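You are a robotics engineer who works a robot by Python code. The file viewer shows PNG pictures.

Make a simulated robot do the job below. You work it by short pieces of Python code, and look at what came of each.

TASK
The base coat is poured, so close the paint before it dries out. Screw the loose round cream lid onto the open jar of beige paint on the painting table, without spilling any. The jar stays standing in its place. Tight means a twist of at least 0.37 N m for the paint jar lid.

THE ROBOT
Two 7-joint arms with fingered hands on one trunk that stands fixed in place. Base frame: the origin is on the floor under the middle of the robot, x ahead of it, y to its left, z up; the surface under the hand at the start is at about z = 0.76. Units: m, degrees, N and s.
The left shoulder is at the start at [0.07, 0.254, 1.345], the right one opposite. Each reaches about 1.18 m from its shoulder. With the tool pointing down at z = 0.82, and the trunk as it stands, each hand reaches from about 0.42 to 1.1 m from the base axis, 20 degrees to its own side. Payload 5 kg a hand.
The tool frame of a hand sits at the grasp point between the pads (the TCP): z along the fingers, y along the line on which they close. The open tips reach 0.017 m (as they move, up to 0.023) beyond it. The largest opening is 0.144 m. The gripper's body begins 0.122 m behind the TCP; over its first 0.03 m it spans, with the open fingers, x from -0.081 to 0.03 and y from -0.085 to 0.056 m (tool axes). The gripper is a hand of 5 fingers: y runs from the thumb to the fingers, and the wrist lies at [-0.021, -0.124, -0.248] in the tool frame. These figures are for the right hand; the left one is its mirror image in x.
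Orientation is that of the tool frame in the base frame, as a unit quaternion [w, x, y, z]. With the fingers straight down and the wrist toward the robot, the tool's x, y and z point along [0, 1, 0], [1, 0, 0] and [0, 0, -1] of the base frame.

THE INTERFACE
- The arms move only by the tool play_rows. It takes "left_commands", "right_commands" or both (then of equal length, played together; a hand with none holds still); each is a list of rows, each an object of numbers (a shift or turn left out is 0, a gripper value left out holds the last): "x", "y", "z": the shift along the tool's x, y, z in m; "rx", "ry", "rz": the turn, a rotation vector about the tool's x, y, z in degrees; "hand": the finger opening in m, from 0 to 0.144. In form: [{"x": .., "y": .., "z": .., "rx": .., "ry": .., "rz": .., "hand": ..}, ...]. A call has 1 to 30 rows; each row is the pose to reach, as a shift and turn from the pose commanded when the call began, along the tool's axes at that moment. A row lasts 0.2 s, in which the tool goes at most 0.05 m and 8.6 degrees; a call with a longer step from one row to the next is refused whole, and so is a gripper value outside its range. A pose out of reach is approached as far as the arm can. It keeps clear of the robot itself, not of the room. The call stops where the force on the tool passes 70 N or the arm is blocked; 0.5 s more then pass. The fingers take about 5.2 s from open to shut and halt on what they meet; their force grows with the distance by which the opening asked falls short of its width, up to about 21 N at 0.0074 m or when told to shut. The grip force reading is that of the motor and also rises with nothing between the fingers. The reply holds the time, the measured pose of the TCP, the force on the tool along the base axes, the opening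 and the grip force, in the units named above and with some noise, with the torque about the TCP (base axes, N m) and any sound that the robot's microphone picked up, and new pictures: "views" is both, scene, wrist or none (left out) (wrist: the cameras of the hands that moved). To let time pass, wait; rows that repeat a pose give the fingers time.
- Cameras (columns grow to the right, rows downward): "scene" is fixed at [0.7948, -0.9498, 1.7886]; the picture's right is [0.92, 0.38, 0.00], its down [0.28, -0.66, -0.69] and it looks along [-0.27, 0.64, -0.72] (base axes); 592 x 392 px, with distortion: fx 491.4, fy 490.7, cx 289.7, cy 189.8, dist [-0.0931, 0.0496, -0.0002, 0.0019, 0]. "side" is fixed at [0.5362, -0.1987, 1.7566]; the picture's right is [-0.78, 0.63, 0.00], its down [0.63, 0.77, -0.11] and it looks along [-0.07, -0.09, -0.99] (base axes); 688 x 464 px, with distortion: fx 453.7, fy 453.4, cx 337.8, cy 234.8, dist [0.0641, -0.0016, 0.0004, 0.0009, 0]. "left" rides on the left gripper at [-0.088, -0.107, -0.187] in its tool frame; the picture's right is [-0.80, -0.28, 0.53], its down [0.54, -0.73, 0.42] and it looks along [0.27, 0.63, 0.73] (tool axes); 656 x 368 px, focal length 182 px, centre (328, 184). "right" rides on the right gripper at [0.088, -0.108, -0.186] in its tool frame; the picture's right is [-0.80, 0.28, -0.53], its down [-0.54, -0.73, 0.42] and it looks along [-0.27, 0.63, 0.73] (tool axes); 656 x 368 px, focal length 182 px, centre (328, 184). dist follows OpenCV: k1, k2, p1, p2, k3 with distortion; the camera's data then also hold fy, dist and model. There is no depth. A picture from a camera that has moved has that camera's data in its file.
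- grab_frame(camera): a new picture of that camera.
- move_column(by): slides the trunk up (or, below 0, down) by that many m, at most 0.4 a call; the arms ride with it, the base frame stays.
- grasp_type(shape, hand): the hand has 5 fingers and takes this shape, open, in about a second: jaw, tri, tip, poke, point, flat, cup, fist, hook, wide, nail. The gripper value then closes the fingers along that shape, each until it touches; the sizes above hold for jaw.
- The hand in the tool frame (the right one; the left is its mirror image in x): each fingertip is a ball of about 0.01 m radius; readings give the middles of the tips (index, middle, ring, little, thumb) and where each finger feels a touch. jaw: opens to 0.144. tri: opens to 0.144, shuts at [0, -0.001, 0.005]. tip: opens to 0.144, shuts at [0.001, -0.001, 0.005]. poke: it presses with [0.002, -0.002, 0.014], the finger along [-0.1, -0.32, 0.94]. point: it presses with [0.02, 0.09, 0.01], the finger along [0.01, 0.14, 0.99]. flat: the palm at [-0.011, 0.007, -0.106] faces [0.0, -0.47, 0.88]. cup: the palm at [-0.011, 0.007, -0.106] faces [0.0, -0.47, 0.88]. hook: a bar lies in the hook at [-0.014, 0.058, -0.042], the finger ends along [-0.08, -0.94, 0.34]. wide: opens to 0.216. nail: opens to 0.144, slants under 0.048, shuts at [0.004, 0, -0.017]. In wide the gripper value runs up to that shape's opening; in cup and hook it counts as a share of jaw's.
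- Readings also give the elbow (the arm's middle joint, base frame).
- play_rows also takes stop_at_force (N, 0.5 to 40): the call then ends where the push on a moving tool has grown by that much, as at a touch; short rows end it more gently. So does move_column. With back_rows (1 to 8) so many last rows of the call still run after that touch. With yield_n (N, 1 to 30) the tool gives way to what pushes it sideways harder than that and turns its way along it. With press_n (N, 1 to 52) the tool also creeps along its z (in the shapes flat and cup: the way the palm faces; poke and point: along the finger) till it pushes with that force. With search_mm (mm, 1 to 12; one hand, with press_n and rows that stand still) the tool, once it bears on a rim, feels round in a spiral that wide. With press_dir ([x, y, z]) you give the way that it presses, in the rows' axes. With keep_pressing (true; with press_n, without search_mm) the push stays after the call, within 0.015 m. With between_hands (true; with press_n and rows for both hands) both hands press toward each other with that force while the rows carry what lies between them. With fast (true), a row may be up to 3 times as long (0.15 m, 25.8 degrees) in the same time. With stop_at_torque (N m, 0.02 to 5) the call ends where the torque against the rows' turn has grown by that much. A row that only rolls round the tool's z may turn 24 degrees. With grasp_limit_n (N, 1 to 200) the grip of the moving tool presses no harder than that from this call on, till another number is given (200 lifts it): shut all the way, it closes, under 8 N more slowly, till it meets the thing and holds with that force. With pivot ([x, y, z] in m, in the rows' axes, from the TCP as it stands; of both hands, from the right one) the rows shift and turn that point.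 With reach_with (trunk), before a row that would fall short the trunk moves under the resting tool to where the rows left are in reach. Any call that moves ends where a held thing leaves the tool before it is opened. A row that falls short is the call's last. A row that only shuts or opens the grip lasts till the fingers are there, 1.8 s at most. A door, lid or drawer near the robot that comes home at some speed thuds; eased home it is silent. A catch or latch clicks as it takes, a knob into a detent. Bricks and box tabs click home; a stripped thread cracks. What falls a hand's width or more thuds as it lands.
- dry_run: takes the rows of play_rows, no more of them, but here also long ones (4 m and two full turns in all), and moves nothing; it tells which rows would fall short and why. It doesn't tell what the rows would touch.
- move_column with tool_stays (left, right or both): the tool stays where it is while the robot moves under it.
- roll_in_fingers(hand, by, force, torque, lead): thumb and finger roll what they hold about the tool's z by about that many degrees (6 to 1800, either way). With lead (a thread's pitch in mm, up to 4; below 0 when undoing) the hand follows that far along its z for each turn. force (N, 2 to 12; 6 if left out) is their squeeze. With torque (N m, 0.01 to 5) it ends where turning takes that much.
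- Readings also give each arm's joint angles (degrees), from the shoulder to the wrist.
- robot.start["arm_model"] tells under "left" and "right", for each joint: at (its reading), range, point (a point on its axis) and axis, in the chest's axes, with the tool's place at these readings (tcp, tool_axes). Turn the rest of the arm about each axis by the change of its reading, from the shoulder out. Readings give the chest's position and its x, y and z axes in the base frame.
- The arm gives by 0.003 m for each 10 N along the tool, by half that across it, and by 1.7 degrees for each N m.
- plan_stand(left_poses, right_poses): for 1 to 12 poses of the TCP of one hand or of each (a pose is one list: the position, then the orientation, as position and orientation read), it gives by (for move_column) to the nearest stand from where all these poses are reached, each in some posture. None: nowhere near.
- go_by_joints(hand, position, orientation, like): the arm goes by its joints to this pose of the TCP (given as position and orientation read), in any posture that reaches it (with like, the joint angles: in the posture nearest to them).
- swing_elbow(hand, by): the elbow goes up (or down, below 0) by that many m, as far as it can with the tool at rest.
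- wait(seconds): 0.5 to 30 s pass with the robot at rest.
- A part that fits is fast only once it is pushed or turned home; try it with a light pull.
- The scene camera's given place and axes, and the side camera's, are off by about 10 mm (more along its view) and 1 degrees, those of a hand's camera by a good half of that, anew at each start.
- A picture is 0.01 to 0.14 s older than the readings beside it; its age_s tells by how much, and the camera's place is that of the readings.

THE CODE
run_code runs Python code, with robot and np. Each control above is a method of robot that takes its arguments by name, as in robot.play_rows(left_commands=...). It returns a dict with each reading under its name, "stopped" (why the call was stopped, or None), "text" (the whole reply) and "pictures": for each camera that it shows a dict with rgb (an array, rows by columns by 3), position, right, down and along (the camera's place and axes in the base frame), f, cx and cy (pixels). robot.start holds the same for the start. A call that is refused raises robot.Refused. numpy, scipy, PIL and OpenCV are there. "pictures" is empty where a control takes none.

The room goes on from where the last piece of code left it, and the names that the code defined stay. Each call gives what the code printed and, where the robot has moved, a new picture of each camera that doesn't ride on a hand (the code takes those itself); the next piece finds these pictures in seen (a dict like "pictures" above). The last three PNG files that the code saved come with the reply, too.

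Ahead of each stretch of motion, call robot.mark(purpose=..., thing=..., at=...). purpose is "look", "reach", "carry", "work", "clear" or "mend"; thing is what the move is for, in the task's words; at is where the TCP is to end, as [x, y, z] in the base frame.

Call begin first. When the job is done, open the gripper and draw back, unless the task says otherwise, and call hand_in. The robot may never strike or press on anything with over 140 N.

Request:
begin()

```text
The code runs in /workdir/runs/start0.
time: 0.0
left_position: [0.6469, -0.0497, 1.0494]
left_orientation: [-0.001, 0.708, 0.707, -0.001]
left_ft_force: [0.5, -0.1, 0.2]
left_torque: [0.04, 0.01, -0.01]
left_gripper_width: 0.1434
left_grasp_force: 0.0
left_shape: jaw
left_fingertips: [[-0.0088, 0.0809, 0.005], [0.0163, 0.0821, 0.006], [0.0396, 0.0827, -0.0001], [0.0615, 0.0794, -0.026], [-0.0004, -0.0837, 0.0035]]
left_joint angles: [30.4, -7.9, -33.2, 117.2, -11.3, -115.3, 27.8]
left_elbow: [0.3262, 0.172, 0.9652]
right_position: [0.4283, -0.591, 0.9695]
right_orientation: [0.0, 0.707, 0.708, -0.001]
right_ft_force: [0.1, -1.2, -0.4]
right_torque: [0.01, -0.04, 0.01]
right_gripper_width: 0.1437
right_grasp_force: 0.1
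right_shape: jaw
right_fingertips: [[0.0091, 0.0811, 0.005], [-0.0161, 0.0828, 0.0057], [-0.0392, 0.0836, -0.0008], [-0.0609, 0.0801, -0.0259], [-0.0004, -0.0833, 0.0028]]
right_joint angles: [-51.0, 51.2, 51.2, 130.7, 62.6, -63.5, 8.7]
right_elbow: [-0.1248, -0.6347, 1.1594]
trunk travel left (down, up): [-0.443, 0.497]
chest position: [0.0039, -0.0037, 1.3448]
chest axes: [[1.0, 0.0002, -0.0031], [-0.0002, 1.0, 0.003], [0.0031, -0.003, 1.0]]
at 0 s; pictures: scene, side
```

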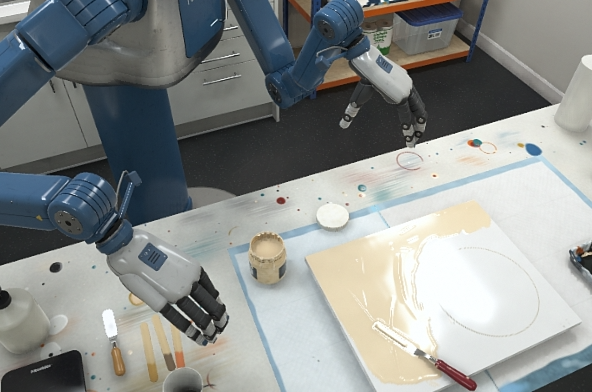

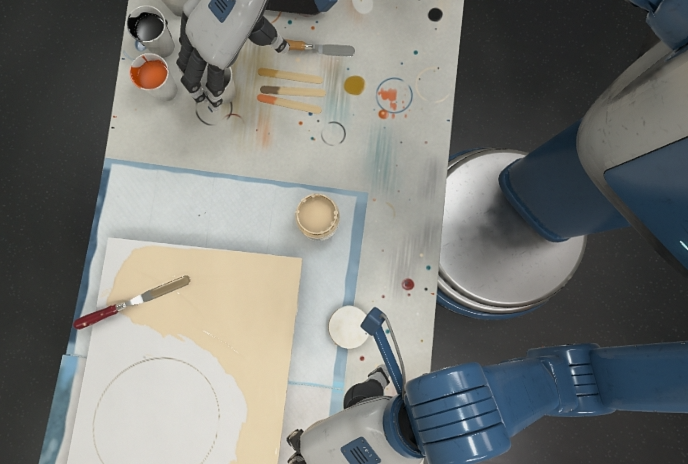

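```python
from PIL import Image
import cv2
print(robot.start.keys())
for k,v in robot.start['pictures'].items():
    print(k,{a:b for a,b in v.items() if a!='rgb'})
def crop(p,box,s,name):
    im=Image.fromarray(np.asarray(p['rgb']).astype(np.uint8)).crop(box)
    im=im.resize((im.width*s,im.height*s),Image.BICUBIC); im.save(name)
P=robot.start['pictures']
crop(P['scene'],(230,185,370,295),7,'a.png')
crop(P['side'],(270,180,400,360),6,'b.png')
print(robot.start['arm_model'])
```

```text
dict_keys(['stopped', 'text', 'time', 'left_position', 'left_orientation', 'left_ft_force', 'left_torque', 'left_gripper_width', 'left_grasp_force', 'left_shape', 'left_fingertips', 'left_joint angles', 'left_elbow', 'right_position', 'right_orientation', 'right_ft_force', 'right_torque', 'right_gripper_width', 'right_grasp_force', 'right_shape', 'right_fingertips', 'right_joint angles', 'right_elbow', 'trunk travel left (down, up)', 'chest position', 'chest axes', 'pictures', 'arm_model'])
scene {'position': array([ 0.7948, -0.9498,  1.7886]), 'right': array([0.924 , 0.3823, 0.    ]), 'down': array([ 0.275 , -0.6648, -0.6945]), 'along': array([-0.2655,  0.6418, -0.7194]), 'f': 491.4, 'cx': 289.7, 'cy': 189.8, 'fy': 490.7, 'dist': array([-0.0931,  0.0496, -0.0002,  0.0019,  0.    ]), 'model': 'radial', 'age_s': 0.079}
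right {'position': array([ 0.321 , -0.5027,  1.1562]), 'right': array([ 0.2847, -0.7962,  0.5339]), 'down': array([-0.7254, -0.543 , -0.4229]), 'along': array([ 0.6266, -0.267 , -0.7322]), 'f': 181.9, 'cx': 328.0, 'cy': 184.0, 'age_s': 0.021}
left {'position': array([ 0.5395, -0.1352,  1.2362]), 'right': array([-0.284, -0.795, -0.536]), 'down': array([-0.7259,  0.5435, -0.4215]), 'along': array([ 0.6264,  0.2693, -0.7315]), 'f': 181.9, 'cx': 328.0, 'cy': 184.0, 'age_s': 0.036}
side {'position': array([ 0.5362, -0.1987,  1.7566]), 'right': array([-0.777 ,  0.6294,  0.    ]), 'down': array([ 0.6253,  0.7719, -0.1149]), 'along': array([-0.0723, -0.0893, -0.9934]), 'f': 453.7, 'cx': 337.8, 'cy': 234.8, 'fy': 453.4, 'dist': array([ 0.0641, -0.0016,  0.0004,  0.0009,  0.    ]), 'model': 'radial', 'age_s': 0.065}
{'left': {'at': [30.37, -7.9, -33.18, 117.17, -11.3, -115.32, 27.8], 'range': [[-66.0, 170.0], [-23.0, 147.0], [-147.0, 147.0], [2.0, 144.0], [-164.0, 164.0], [-115.0, 115.0], [-172.0, 172.0]], 'point': [[0.0658, 0.1757, 0.0001], [0.0658, 0.2578, -0.0001], [0.1365, 0.2381, -0.1198], [0.3255, 0.1732, -0.3819], [0.4043, 0.1025, -0.2863], [0.5152, -0.02, -0.0434], [0.5485, -0.0202, -0.0872]], 'axis': [[0.0, -1.0, 0.003], [0.8612, 0.0015, 0.5083], [-0.5035, 0.14, 0.8526], [-0.5298, -0.8295, -0.1767], [-0.3773, 0.4171, -0.8269], [-0.3708, -0.8862, -0.2778], [-0.6057, 0.004, 0.7957]], 'slides': [False, False, False, False, False, False, False], 'tcp': [0.6407, -0.0426, -0.2909], 'tool_axes': [[-0.0003, 1.0, -0.0052], [1.0, 0.0003, 0.0049], [0.0049, -0.0052, -1.0]]}, 'right': {'at': [-51.01, 51.19, 51.24, 130.67, 62.63, -63.53, 8.7], 'range': [[-66.0, 170.0], [-23.0, 147.0], [-147.0, 147.0], [2.0, 144.0], [-164.0, 164.0], [-115.0, 115.0], [-172.0, 172.0]], 'point': [[0.0658,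 -0.1676, 0.0011], [0.0658, -0.2497, 0.0014], [-0.0024, -0.3592, -0.0539], [-0.1311, -0.6321, -0.1863], [0.0104, -0.6451, -0.1741], [0.2965, -0.6047, -0.1211], [0.3298, -0.6049, -0.1649]], 'axis': [[0.0, -1.0, 0.003], [-0.6316, 0.0023, 0.7753], [-0.4859, -0.7804, -0.3936], [-0.1144, -0.3896, 0.9138], [0.9739, 0.1375, 0.1806], [0.1215, -0.9878, 0.0971], [0.6058, -0.0037, -0.7956]], 'slides': [False, False, False, False, False, False, False], 'tcp': [0.422, -0.5846, -0.3688], 'tool_axes': [[-0.0011, 1.0, -0.0055], [1.0, 0.0012, 0.0049], [0.005, -0.0055, -1.0]]}}
at 0 s; pictures: a.png, b.png
```

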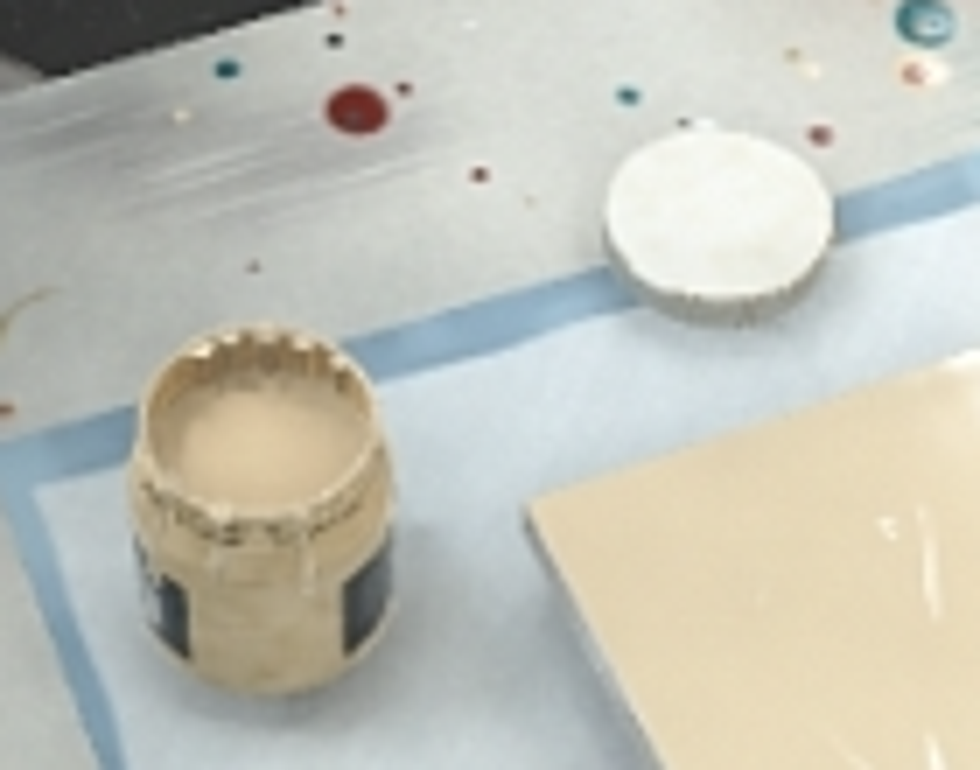

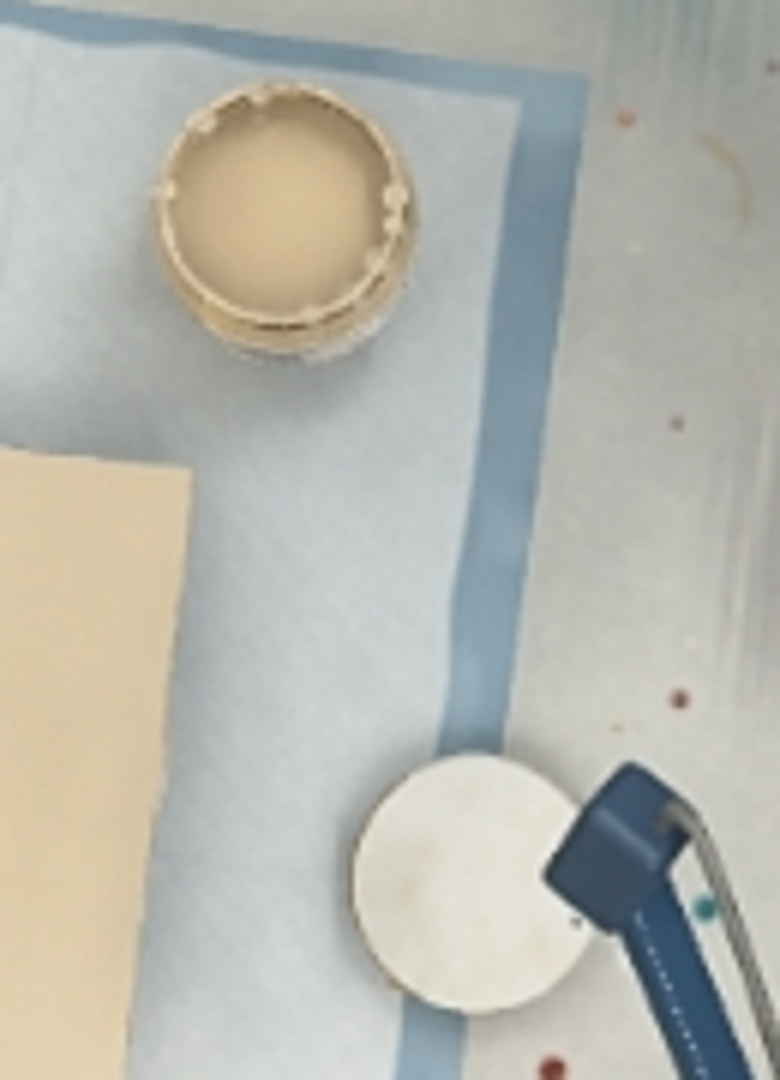

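```python
def KD(p):
    K=np.array([[p['f'],0,p['cx']],[0,p.get('fy',p['f']),p['cy']],[0,0,1.]])
    return K,np.array(p.get('dist',np.zeros(5)),float)
def ray(p,u,v):
    K,D=KD(p)
    x,y=cv2.undistortPoints(np.array([[[u,v]]],float),K,D)[0,0]
    d=x*np.array(p['right'])+y*np.array(p['down'])+np.array(p['along'])
    return np.array(p['position'],float),d/np.linalg.norm(d)
def proj(p,X):
    K,D=KD(p)
    X=np.atleast_2d(X).astype(float)-np.array(p['position'])
    C=X@np.array([p['right'],p['down'],p['along']]).T
    return cv2.projectPoints(C,np.zeros(3),np.zeros(3),K,D)[0][:,0]
def onz(p,u,v,z):
    o,d=ray(p,u,v); return o+d*(z-o[2])/d[2]
def tri(rs):
    A=np.zeros((3,3));b=np.zeros(3)
    for o,d in rs:
        M=np.eye(3)-np.outer(d,d);A+=M;b+=M@o
    X=np.linalg.solve(A,b)
    return X,[round(float(np.linalg.norm(np.cross(X-o,d))),4) for o,d in rs]
np.set_printoptions(precision=4,suppress=True)
sa=lambda x,y:(230+(x+.5)/7-.5,185+(y+.5)/7-.5)
sb=lambda x,y:(270+(x+.5)/6-.5,180+(y+.5)/6-.5)
for n,a,b in [('jar',(260,424),(281,204)),('lid',(720,215),(480,883)),('corner',(527,505),(191,468)),('tape',(35,487),(521,98)),('dot',(480,175),(680,698)),('dot2',(820,135),(552,1070)),('dot3',(253,267),(677,423)),('teal',(628,96),(705,908))]:
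    print(n,tri([ray(P['scene'],*sa(*a)),ray(P['side'],*sb(*b))]))
for h in ['left','right']:
    crop(P[h],(0,0,656,368),2,h+'.png')
crop(P['side'],(0,0,688,464),2,'side.png')
```

```text
jar (array([ 0.4811, -0.3338,  0.8923]), [0.0018, 0.0018])
lid (array([ 0.5706, -0.1204,  0.809 ]), [0.0029, 0.0029])
corner (array([ 0.5585, -0.2911,  0.8343]), [0.0027, 0.0027])
tape (array([ 0.3844, -0.3245,  0.7964]), [0.0023, 0.0023])
dot (array([ 0.476 , -0.1248,  0.7959]), [0.002, 0.002])
dot2 (array([ 0.591 , -0.0555,  0.7965]), [0.0023, 0.0023])
dot3 (array([ 0.4145, -0.1997,  0.7949]), [0.0013, 0.0013])
teal (array([ 0.515 , -0.0644,  0.7967]), [0.0018, 0.0018])
at 0 s; pictures: left.png, right.png, side.png
```

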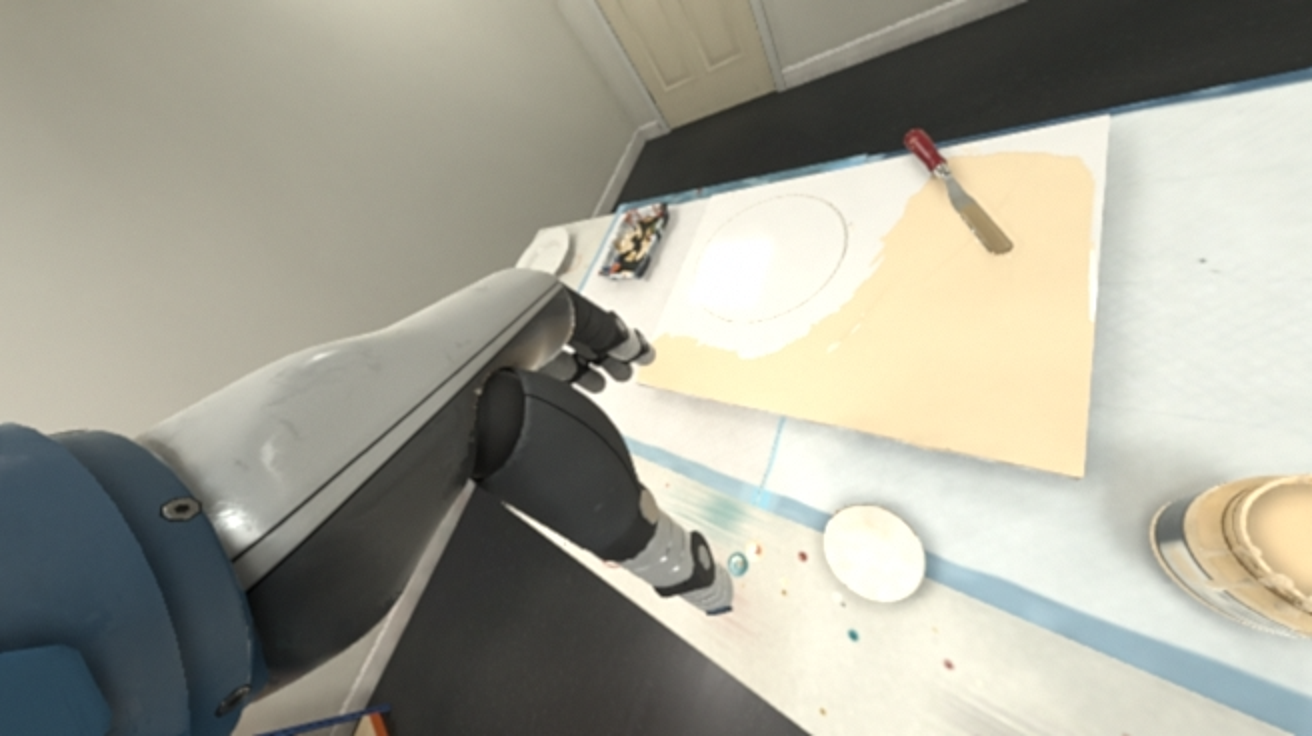

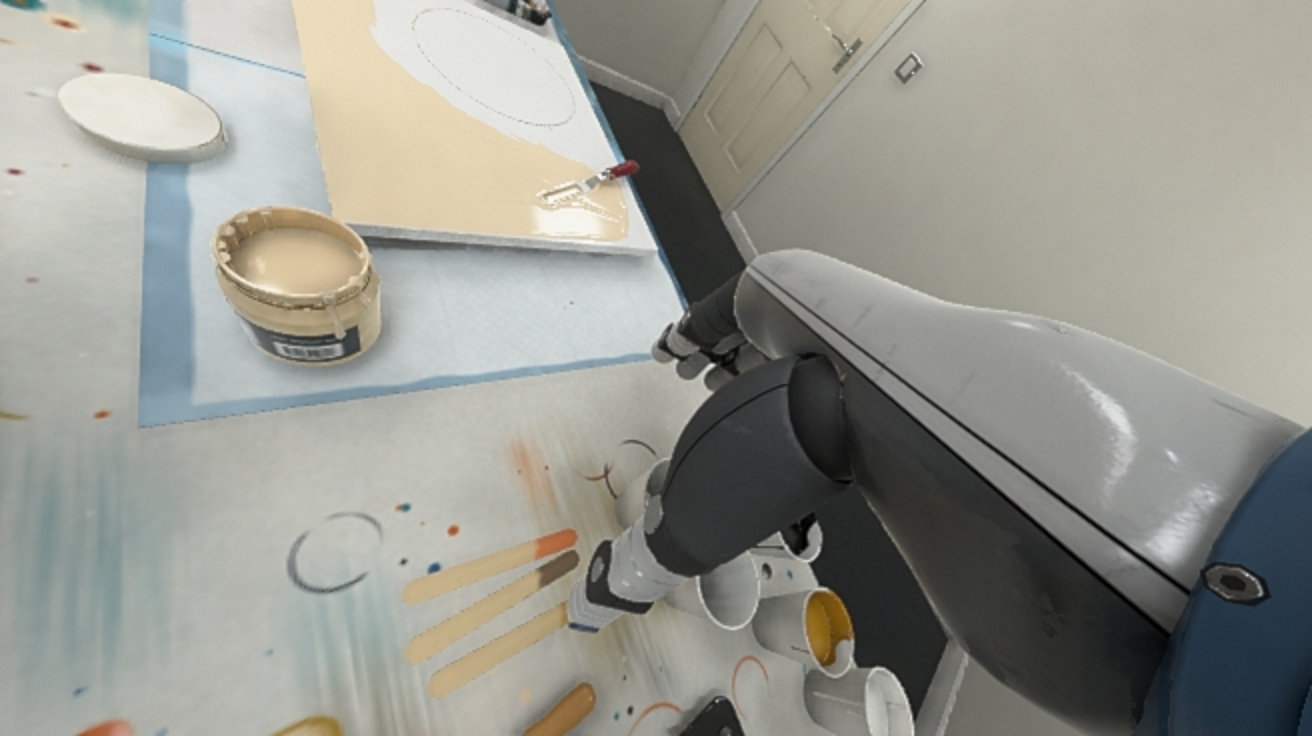

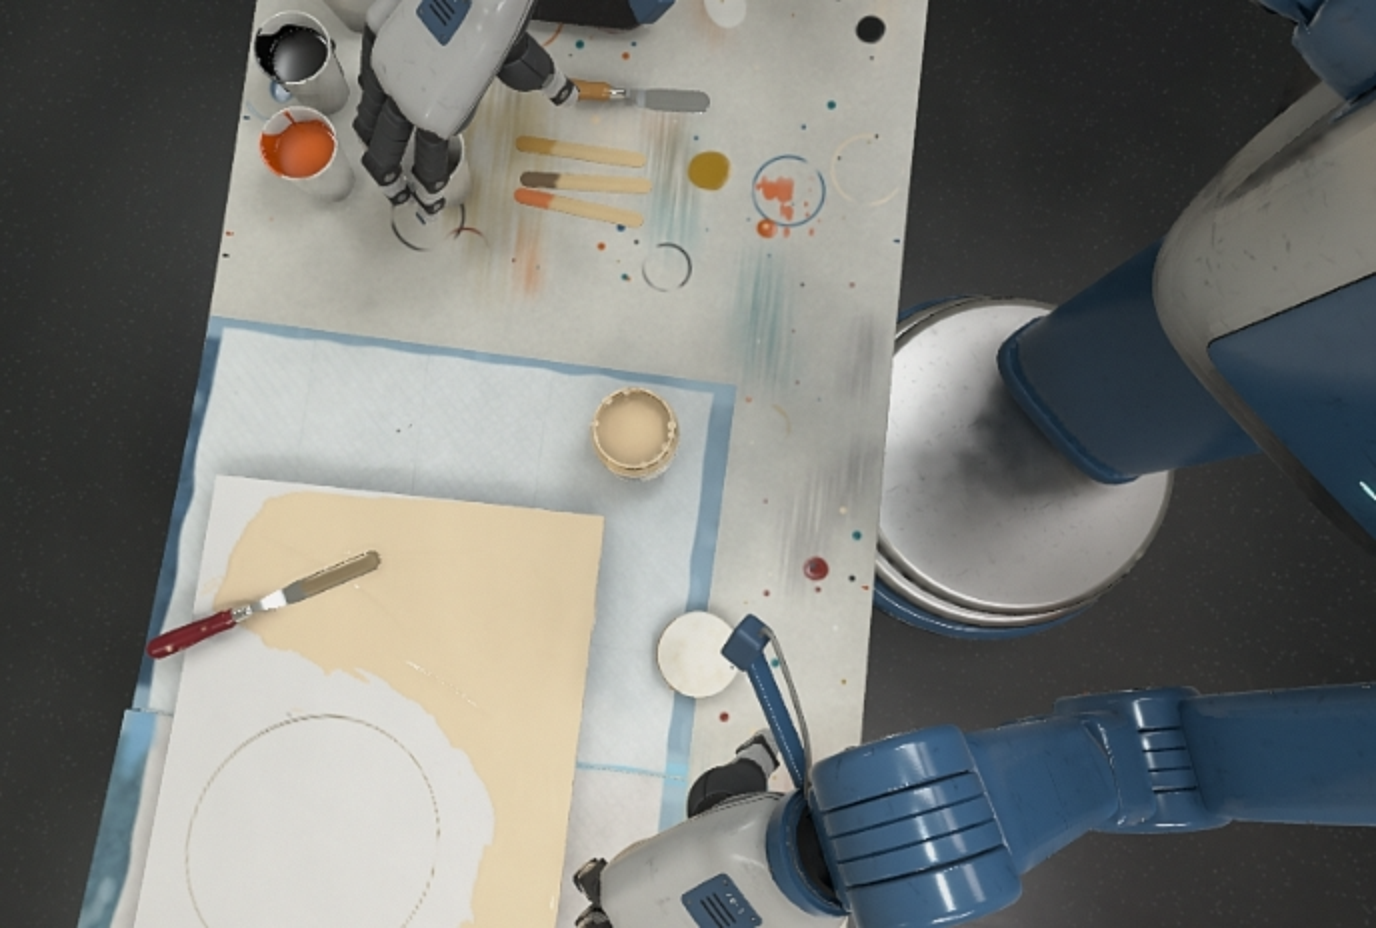

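```python
def avg(cam,n=6):
    ps=[robot.grab_frame(camera=cam)['pictures'][cam] for _ in range(n)]
    p=dict(ps[0]); p['rgb']=np.mean([np.asarray(q['rgb'],float) for q in ps],0)
    for k in ['position','right','down','along']: p[k]=np.mean([q[k] for q in ps],0)
    return p
A={c:avg(c) for c in ['scene','side','left','right']}
crop(A['scene'],(0,130,300,392),5,'a.png')
crop(A['scene'],(270,60,592,320),5,'b.png')
crop(A['right'],(0,0,220,230),6,'c.png')
```

```text
at 0 s; pictures: a.png, b.png, c.png
```

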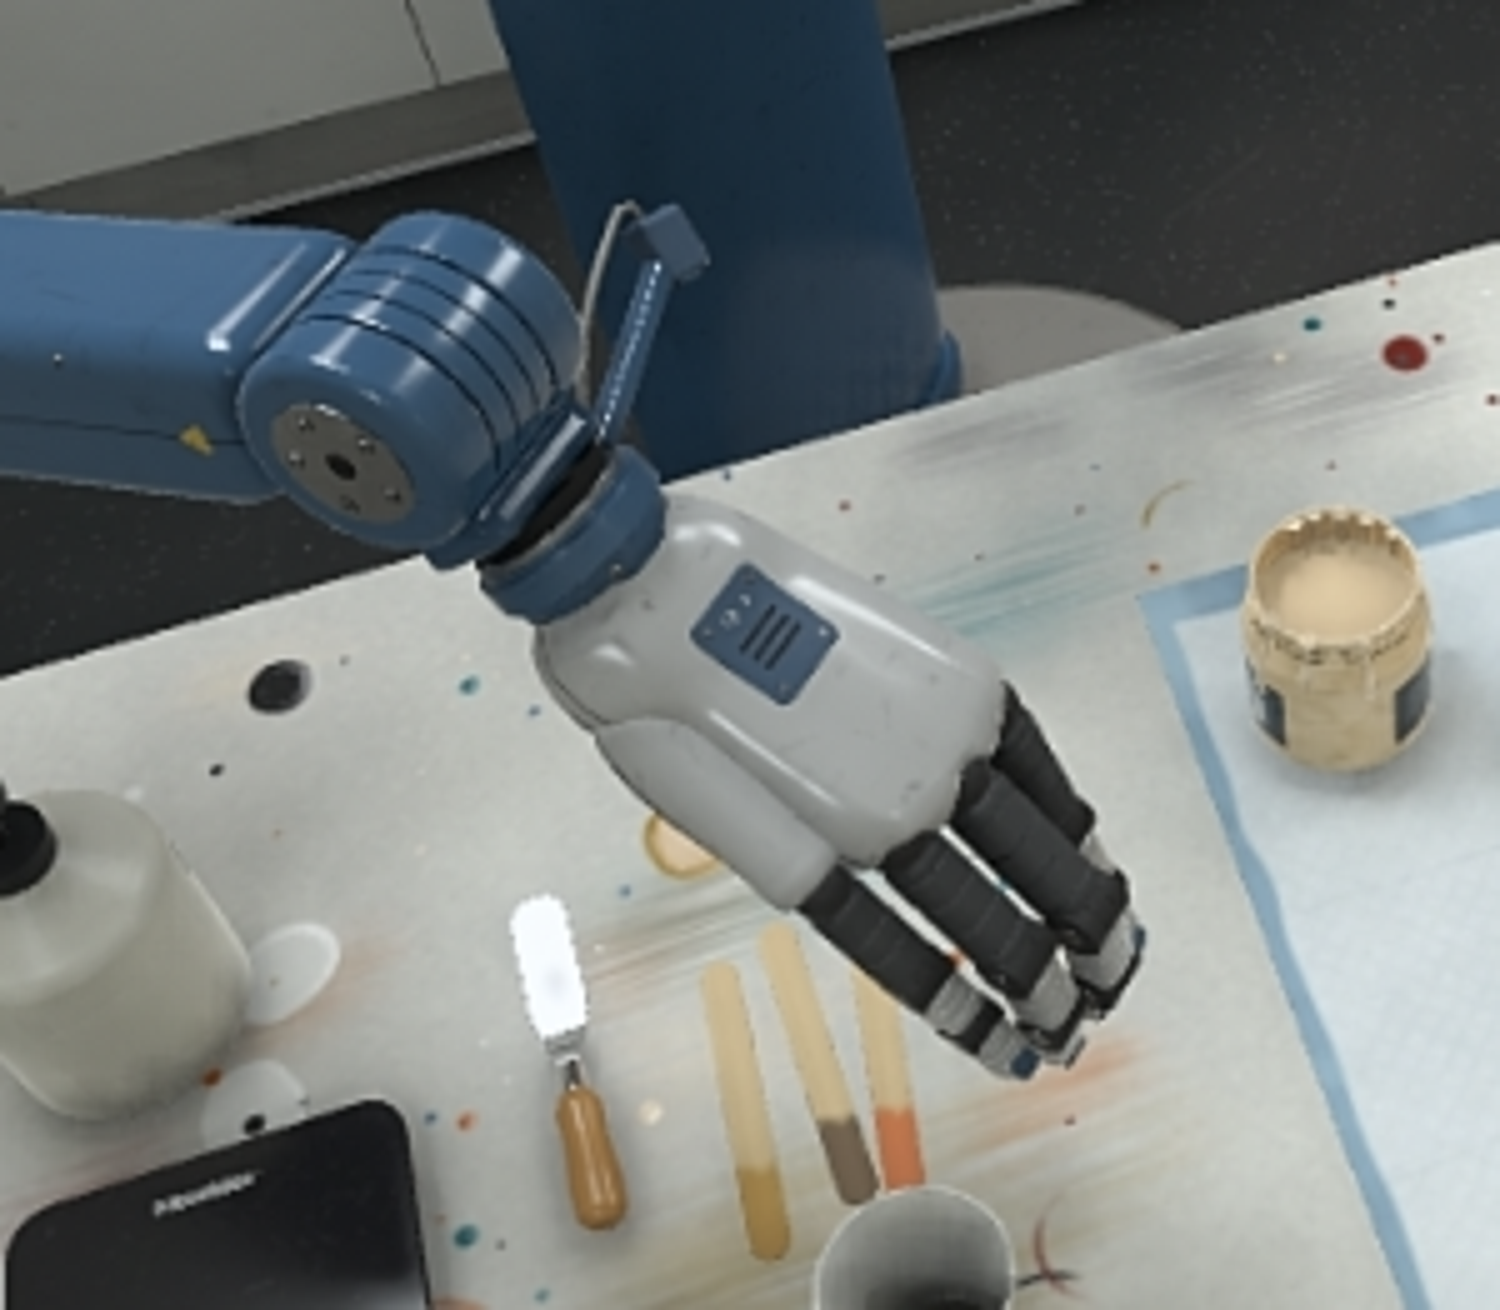

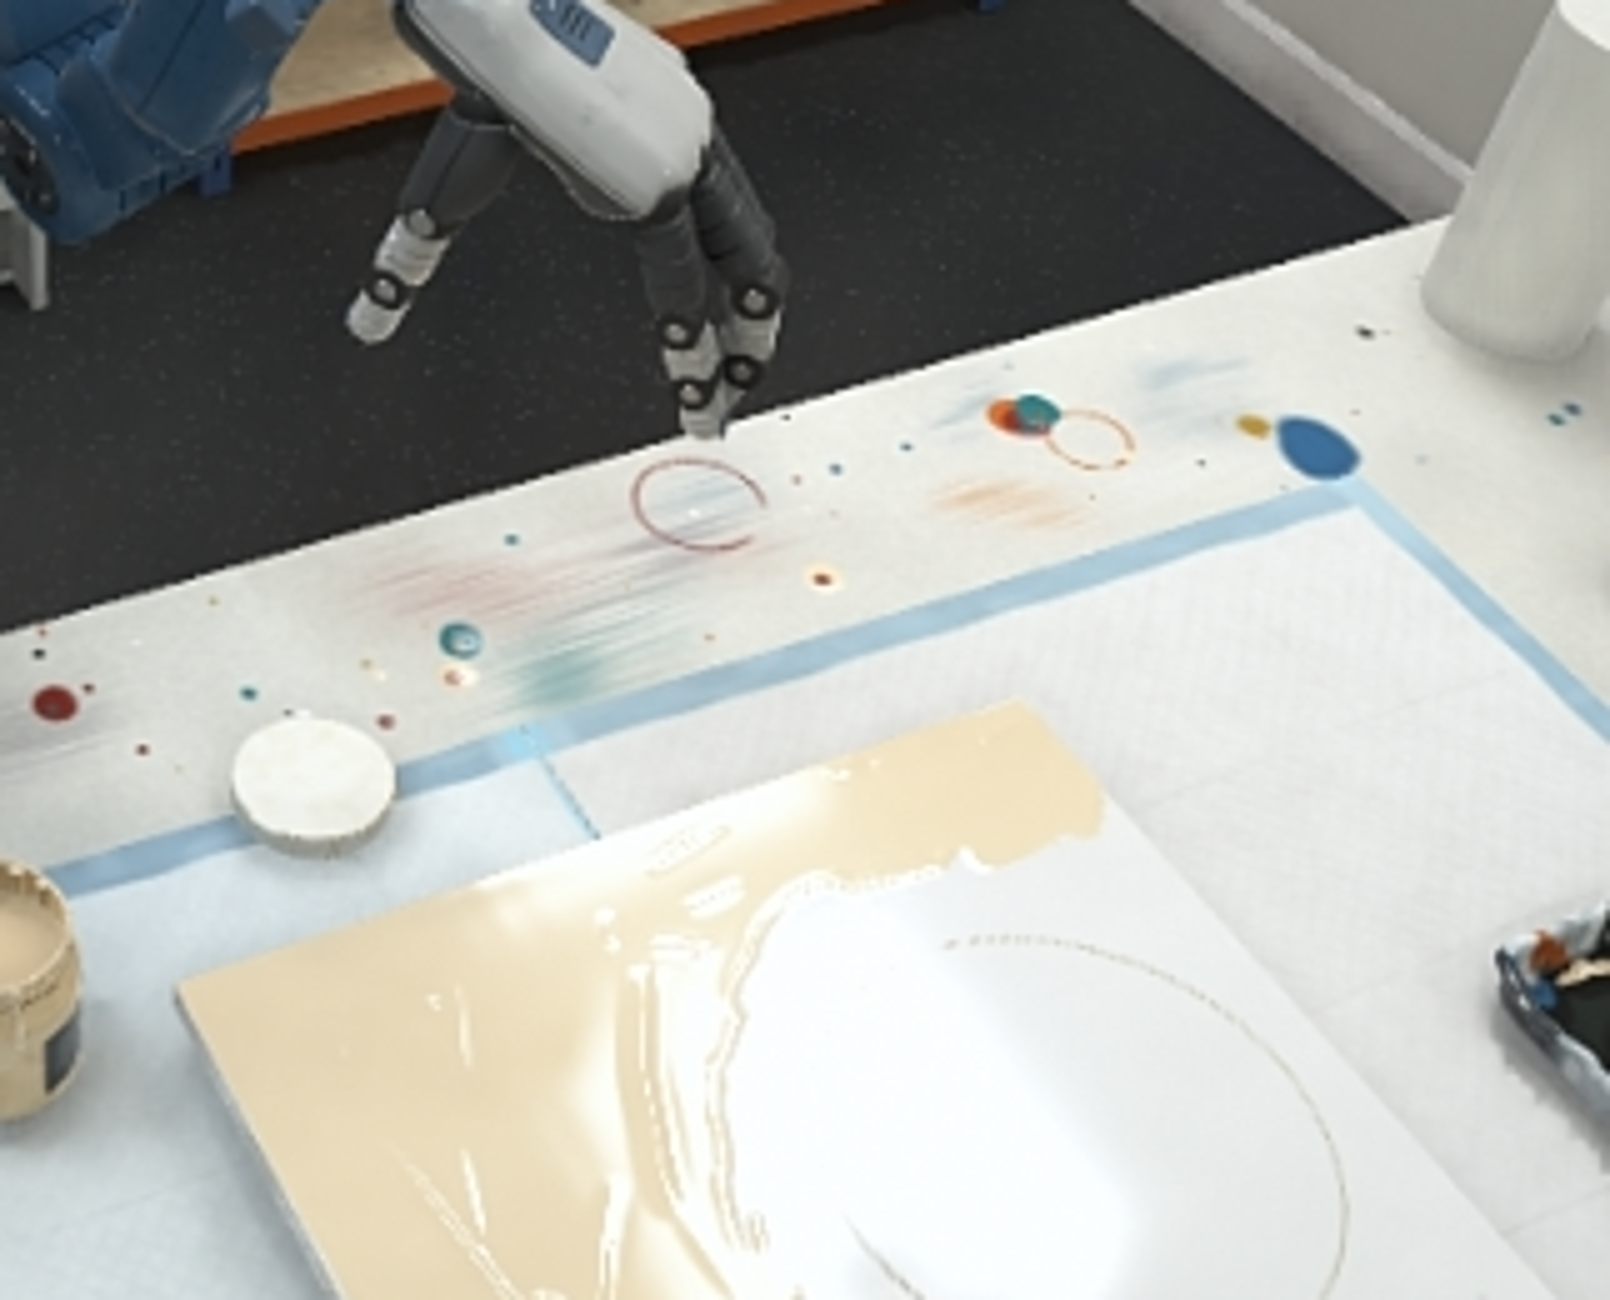

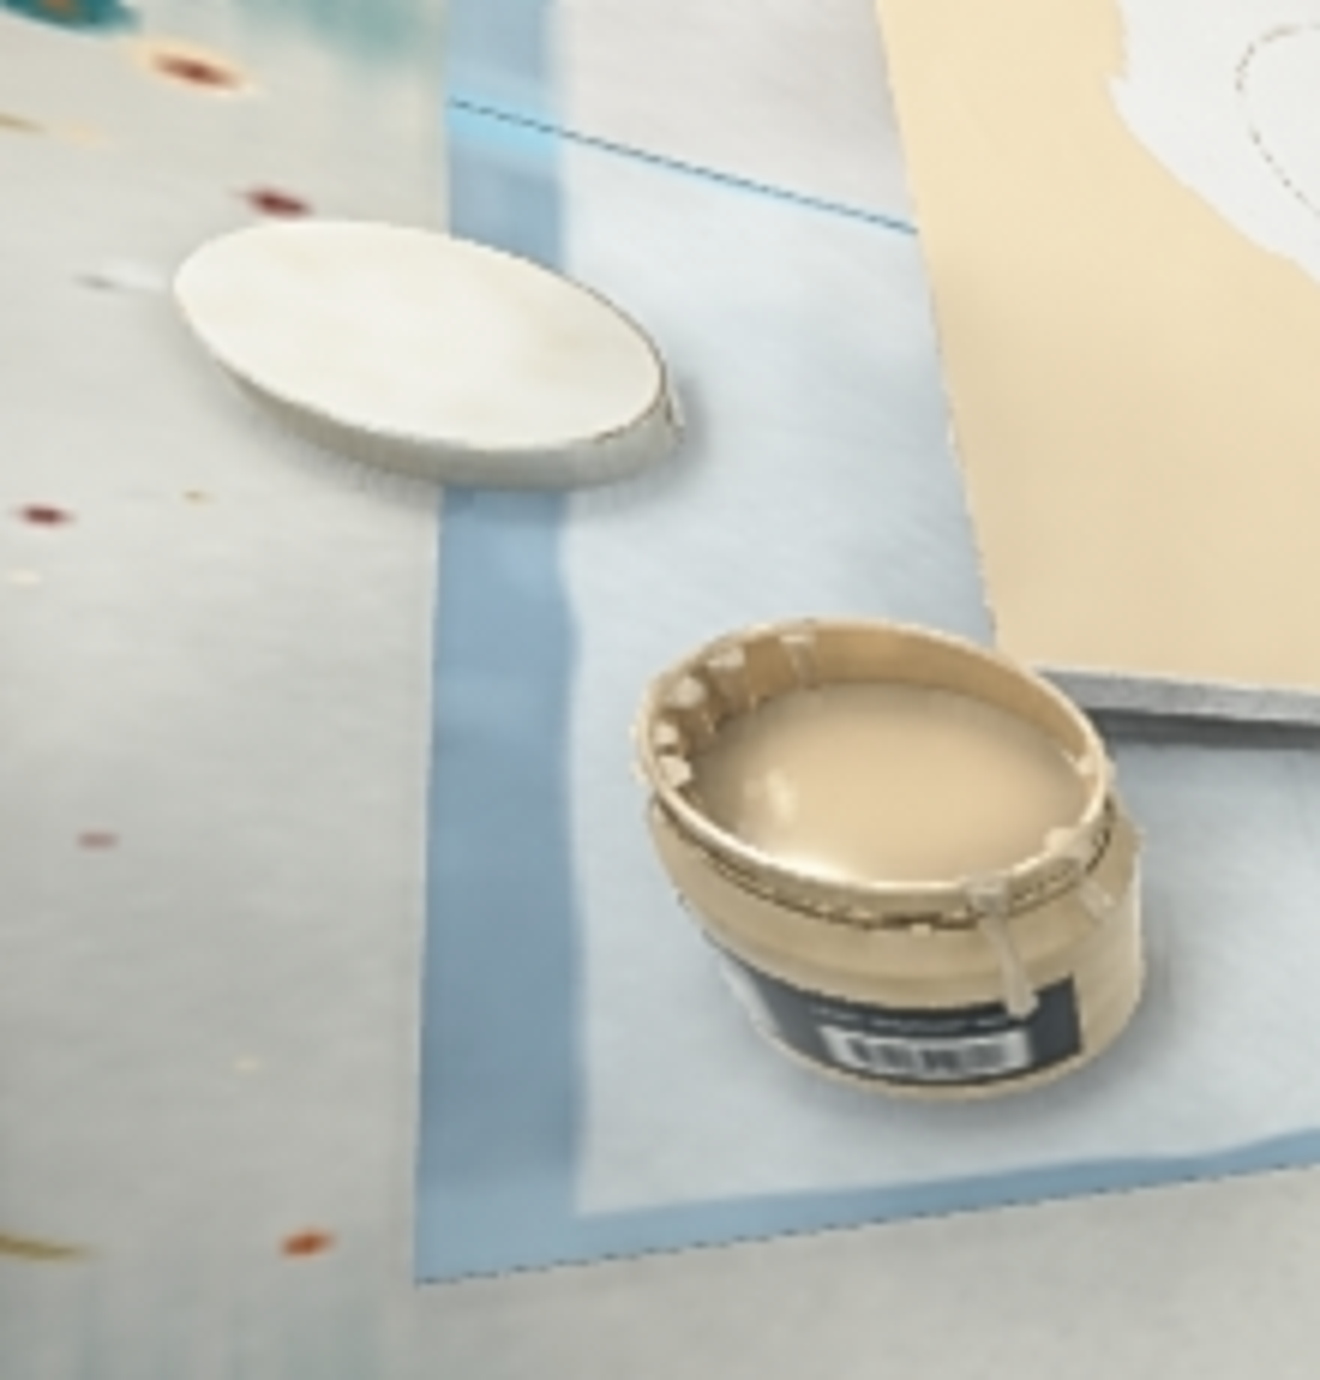

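```python
from scipy.spatial.transform import Rotation as Rot
from scipy.optimize import least_squares
def cm(x0,y0,s): return lambda x,y:(x0+(x+.5)/s-.5,y0+(y+.5)/s-.5)
h2=cm(0,0,2); s1=cm(0,130,5); s2=cm(270,60,5); r6=cm(0,0,6)
def blob(p,uv,r=3):
    im=np.asarray(p['rgb'],float); u,v=uv
    for _ in range(3):
        x,y=int(round(u)),int(round(v))
        if x-r-1<0 or y-r-1<0 or y+r+2>im.shape[0] or x+r+2>im.shape[1]: return uv
        w=im[y-r-1:y+r+2,x-r-1:x+r+2]
        bg=np.median(np.concatenate([w[0],w[-1],w[:,0],w[:,-1]]),0)
        d=np.clip((bg-w).sum(2),0,None); d=np.clip(d-0.25*d.max(),0,None)
        yy,xx=np.mgrid[y-r-1:y+r+2,x-r-1:x+r+2]
        u,v=(d*xx).sum()/d.sum(),(d*yy).sum()/d.sum()
    return (u,v)
# name:(on table?, blob?, obs)
F={
'dot':(1,1,dict(scene=sa(480,175),side=sb(680,698),left=h2(948,664),right=r6(44,515))),
'dot2':(1,1,dict(scene=sa(820,135),side=sb(552,1070),left=h2(802,555),right=r6(278,203))),
'dot3':(1,1,dict(scene=sa(253,267),side=sb(677,423),right=r6(97,840))),
'teal':(1,1,dict(scene=sa(628,96),left=h2(853,635))),
'or':(1,1,dict(scene=s1(1154,568),side=sb(626,119),right=r6(306,1243))),
'tapeo':(1,0,dict(scene=s1(1137,597),side=sb(590,75),right=r6(415,1284))),
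'tapei':(1,0,dict(scene=s1(1175,622),side=sb(521,98),right=r6(576,1217))),
'or2':(1,1,dict(side=h2(601,246),right=h2(453,530))),
'bl2':(1,1,dict(side=h2(621,228),right=h2(434,568))),
'mat':(1,1,dict(side=h2(398,430),left=h2(1202,260),right=h2(571,302))),
'cc':(0,0,dict(scene=sa(527,505),side=sb(191,468),left=h2(1083,476))),
'cf':(0,0,dict(side=h2(216,476),left=h2(1110,115),right=h2(656,249))),
'yel':(1,1,dict(scene=s2(213,601),side=h2(844,681),left=h2(822,711))),
'bigteal':(1,0,dict(scene=s2(460,639),left=h2(737,564))),
'red':(1,0,dict(scene=sa(357,110),side=h2(816,568))),
'teal2':(1,1,dict(scene=sa(227,69),side=h2(857,535))),
'black':(1,0,dict(scene=s1(280,686),side=h2(870,29))),
'teal3':(1,1,dict(scene=s1(469,685),side=h2(831,104))),
'teal4':(1,1,dict(scene=s1(465,1237),side=h2(580,44))),
'bl3':(1,1,dict(scene=s1(625,891),side=h2(696,138),right=h2(269,652))),
'rd4':(1,1,dict(scene=s1(1070,1120),right=h2(547,467))),
'yel2':(1,1,dict(scene=s2(366,664),left=h2(784,592))),
}
V=dict(A); VC={k:k for k in A}  # views and their cameras
OBS=[]
for n,(t,b,o) in F.items():
    for c,uv in o.items():
        OBS.append((n,c,blob(A[c],uv,2) if b else uv, 0.3 if b else 0.5))
ONT={n:F[n][0] for n in F}
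cams=['scene','side','left','right']
def corr(p,e):
    R=np.array([p['right'],p['down'],p['along']]).T
    U,_,Vt=np.linalg.svd(R);R=U@Vt
    q=dict(p);q['position']=np.array(p['position'])+R@e[:3]
    R2=R@Rot.from_rotvec(e[3:]).as_matrix()
    q['right'],q['down'],q['along']=R2.T
    return q
KNOWN=[]
def BA(verbose=True):
    names=list(ONT)
    X0=[tri([ray(V[c],*uv) for m,c,uv,s in OBS if m==n])[0] for n in names]
    hv=[v for v in V if VC[v] in('left','right')]
    x0=np.concatenate([np.zeros(24),[0.78],np.ravel(X0),np.zeros(6*len(hv))])
    sig=np.concatenate([[.007,.007,.012]+[np.radians(.7)]*3]*2+[[.004,.004,.006]+[np.radians(.45)]*3]*2)
    n0=25+3*len(names)
    def views(x):
        return {v:corr(V[v],x[6*cams.index(VC[v]):][:6]+(x[n0+6*hv.index(v):][:6] if v in hv else 0)) for v in V}
    def res(x):
        C=views(x)
        X=x[25:n0].reshape(-1,3); r=[]
        for n,c,uv,s in OBS: r+=list((proj(C[c],X[names.index(n)])[0]-uv)/s)
        for c,Xk,uv,s in KNOWN: r+=list((proj(C[c],Xk)[0]-uv)/s)
        r+=[(X[i,2]-x[24])/.0006 for i,n in enumerate(names) if ONT[n]]
        return np.concatenate([r,x[:24]/sig,x[n0:]/np.tile([.0004]*3+[.0015]*3,len(hv))])
    s=least_squares(res,x0,loss='soft_l1',f_scale=2,x_scale=0.01)
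    x=s.x; cov=np.linalg.inv(s.jac.T@s.jac); sd=np.sqrt(np.diag(cov))
    E={c:x[6*i:6*i+6] for i,c in enumerate(cams)}
    XP=dict(zip(names,x[25:n0].reshape(-1,3)))
    if verbose:
        print('table',x[24],sd[24],'xy sd',sd[25:27])
        for c in cams: print(c,E[c][:3],np.degrees(E[c][3:]))
        r=s.fun
        for i,(n,c,uv,sg) in enumerate(OBS):
            if np.abs(r[2*i:2*i+2]).max()>2: print('res',n,c,r[2*i:2*i+2]*sg)
        for i,k in enumerate(KNOWN): print('known',k[0],r[2*len(OBS)+2*i:][:2]*k[3])
    return E,x[24],XP,views(x)
E,zt,XP,C=BA()
print(XP)
def pose(r,h):
    q=r[h+'_orientation']; return np.array(r[h+'_position']),Rot.from_quat([q[1],q[2],q[3],q[0]]).as_matrix()
def tips(r,h):
    p,R=pose(r,h); return p+np.array(r[h+'_fingertips'])@R.T
def over(p,box,s,pts,name):
    im=Image.fromarray(np.asarray(p['rgb']).astype(np.uint8)).crop(box)
    im=np.array(im.resize((im.width*s,im.height*s),Image.BICUBIC))
    for u,v in proj(p,pts):
        if abs(u)<5000 and abs(v)<5000: cv2.circle(im,(int(round((u-box[0]+.5)*s-.5)),int(round((v-box[1]+.5)*s-.5))),2,(255,0,0),-1)
    if name: Image.fromarray(im).save(name)
    return im
T=np.vstack([tips(robot.start,'left'),tips(robot.start,'right'),C['left']['position'],C['right']['position']])
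over(C['scene'],(100,60,450,360),4,T,'a.png');over(C['side'],(150,0,420,464),3,T,'b.png');
```

```text
table 0.7563561507057749 0.006435513028525201 xy sd [0.0039 0.0042]
scene [-0.002   0.0098  0.008 ] [-0.1596  0.1886 -0.0733]
side [0.0083 0.0018 0.0044] [-0.7046 -0.0068 -0.159 ]
left [-0.0028  0.0026 -0.0025] [-0.2875 -0.129   0.0868]
right [ 0.006  -0.0012  0.0041] [-0.3097 -0.1391  0.6728]
res bl3 scene [18.099  -7.6178]
res bl3 side [ 0.2001 19.5181]
res bl3 right [24.0417 38.1929]
{'dot': array([ 0.4737, -0.1066,  0.7564]), 'dot2': array([ 0.5922, -0.0347,  0.7562]), 'dot3': array([ 0.4107, -0.1844,  0.7564]), 'teal': array([ 0.5136, -0.0438,  0.7563]), 'or': array([ 0.3533, -0.2837,  0.7561]), 'tapeo': array([ 0.3539, -0.3044,  0.7564]), 'tapei': array([ 0.3796, -0.3134,  0.7565]), 'or2': array([ 0.3726, -0.525 ,  0.7561]), 'bl2': array([ 0.3418, -0.5284,  0.7561]), 'mat': array([ 0.6777, -0.499 ,  0.7565]), 'cc': array([ 0.5591, -0.2789,  0.7986]), 'cf': array([ 0.8446, -0.5644,  0.7987]), 'yel': array([0.469 , 0.0171, 0.7564]), 'bigteal': array([0.6124, 0.0429, 0.7564]), 'red': array([ 0.4149, -0.0934,  0.7564]), 'teal2': array([ 0.3573, -0.0933,  0.7564]), 'black': array([-0.0234, -0.5273,  0.7565]), 'teal3': array([ 0.0665, -0.4874,  0.7564]), 'teal4': array([ 0.2447, -0.7236,  0.7564]), 'bl3': array([ 0.2385, -0.519 ,  0.7562]), 'rd4': array([ 0.4599, -0.5737,  0.7568]), 'yel2': array([0.5678, 0.0033, 0.7564])}
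at 0 s; pictures: a.png, b.png
```

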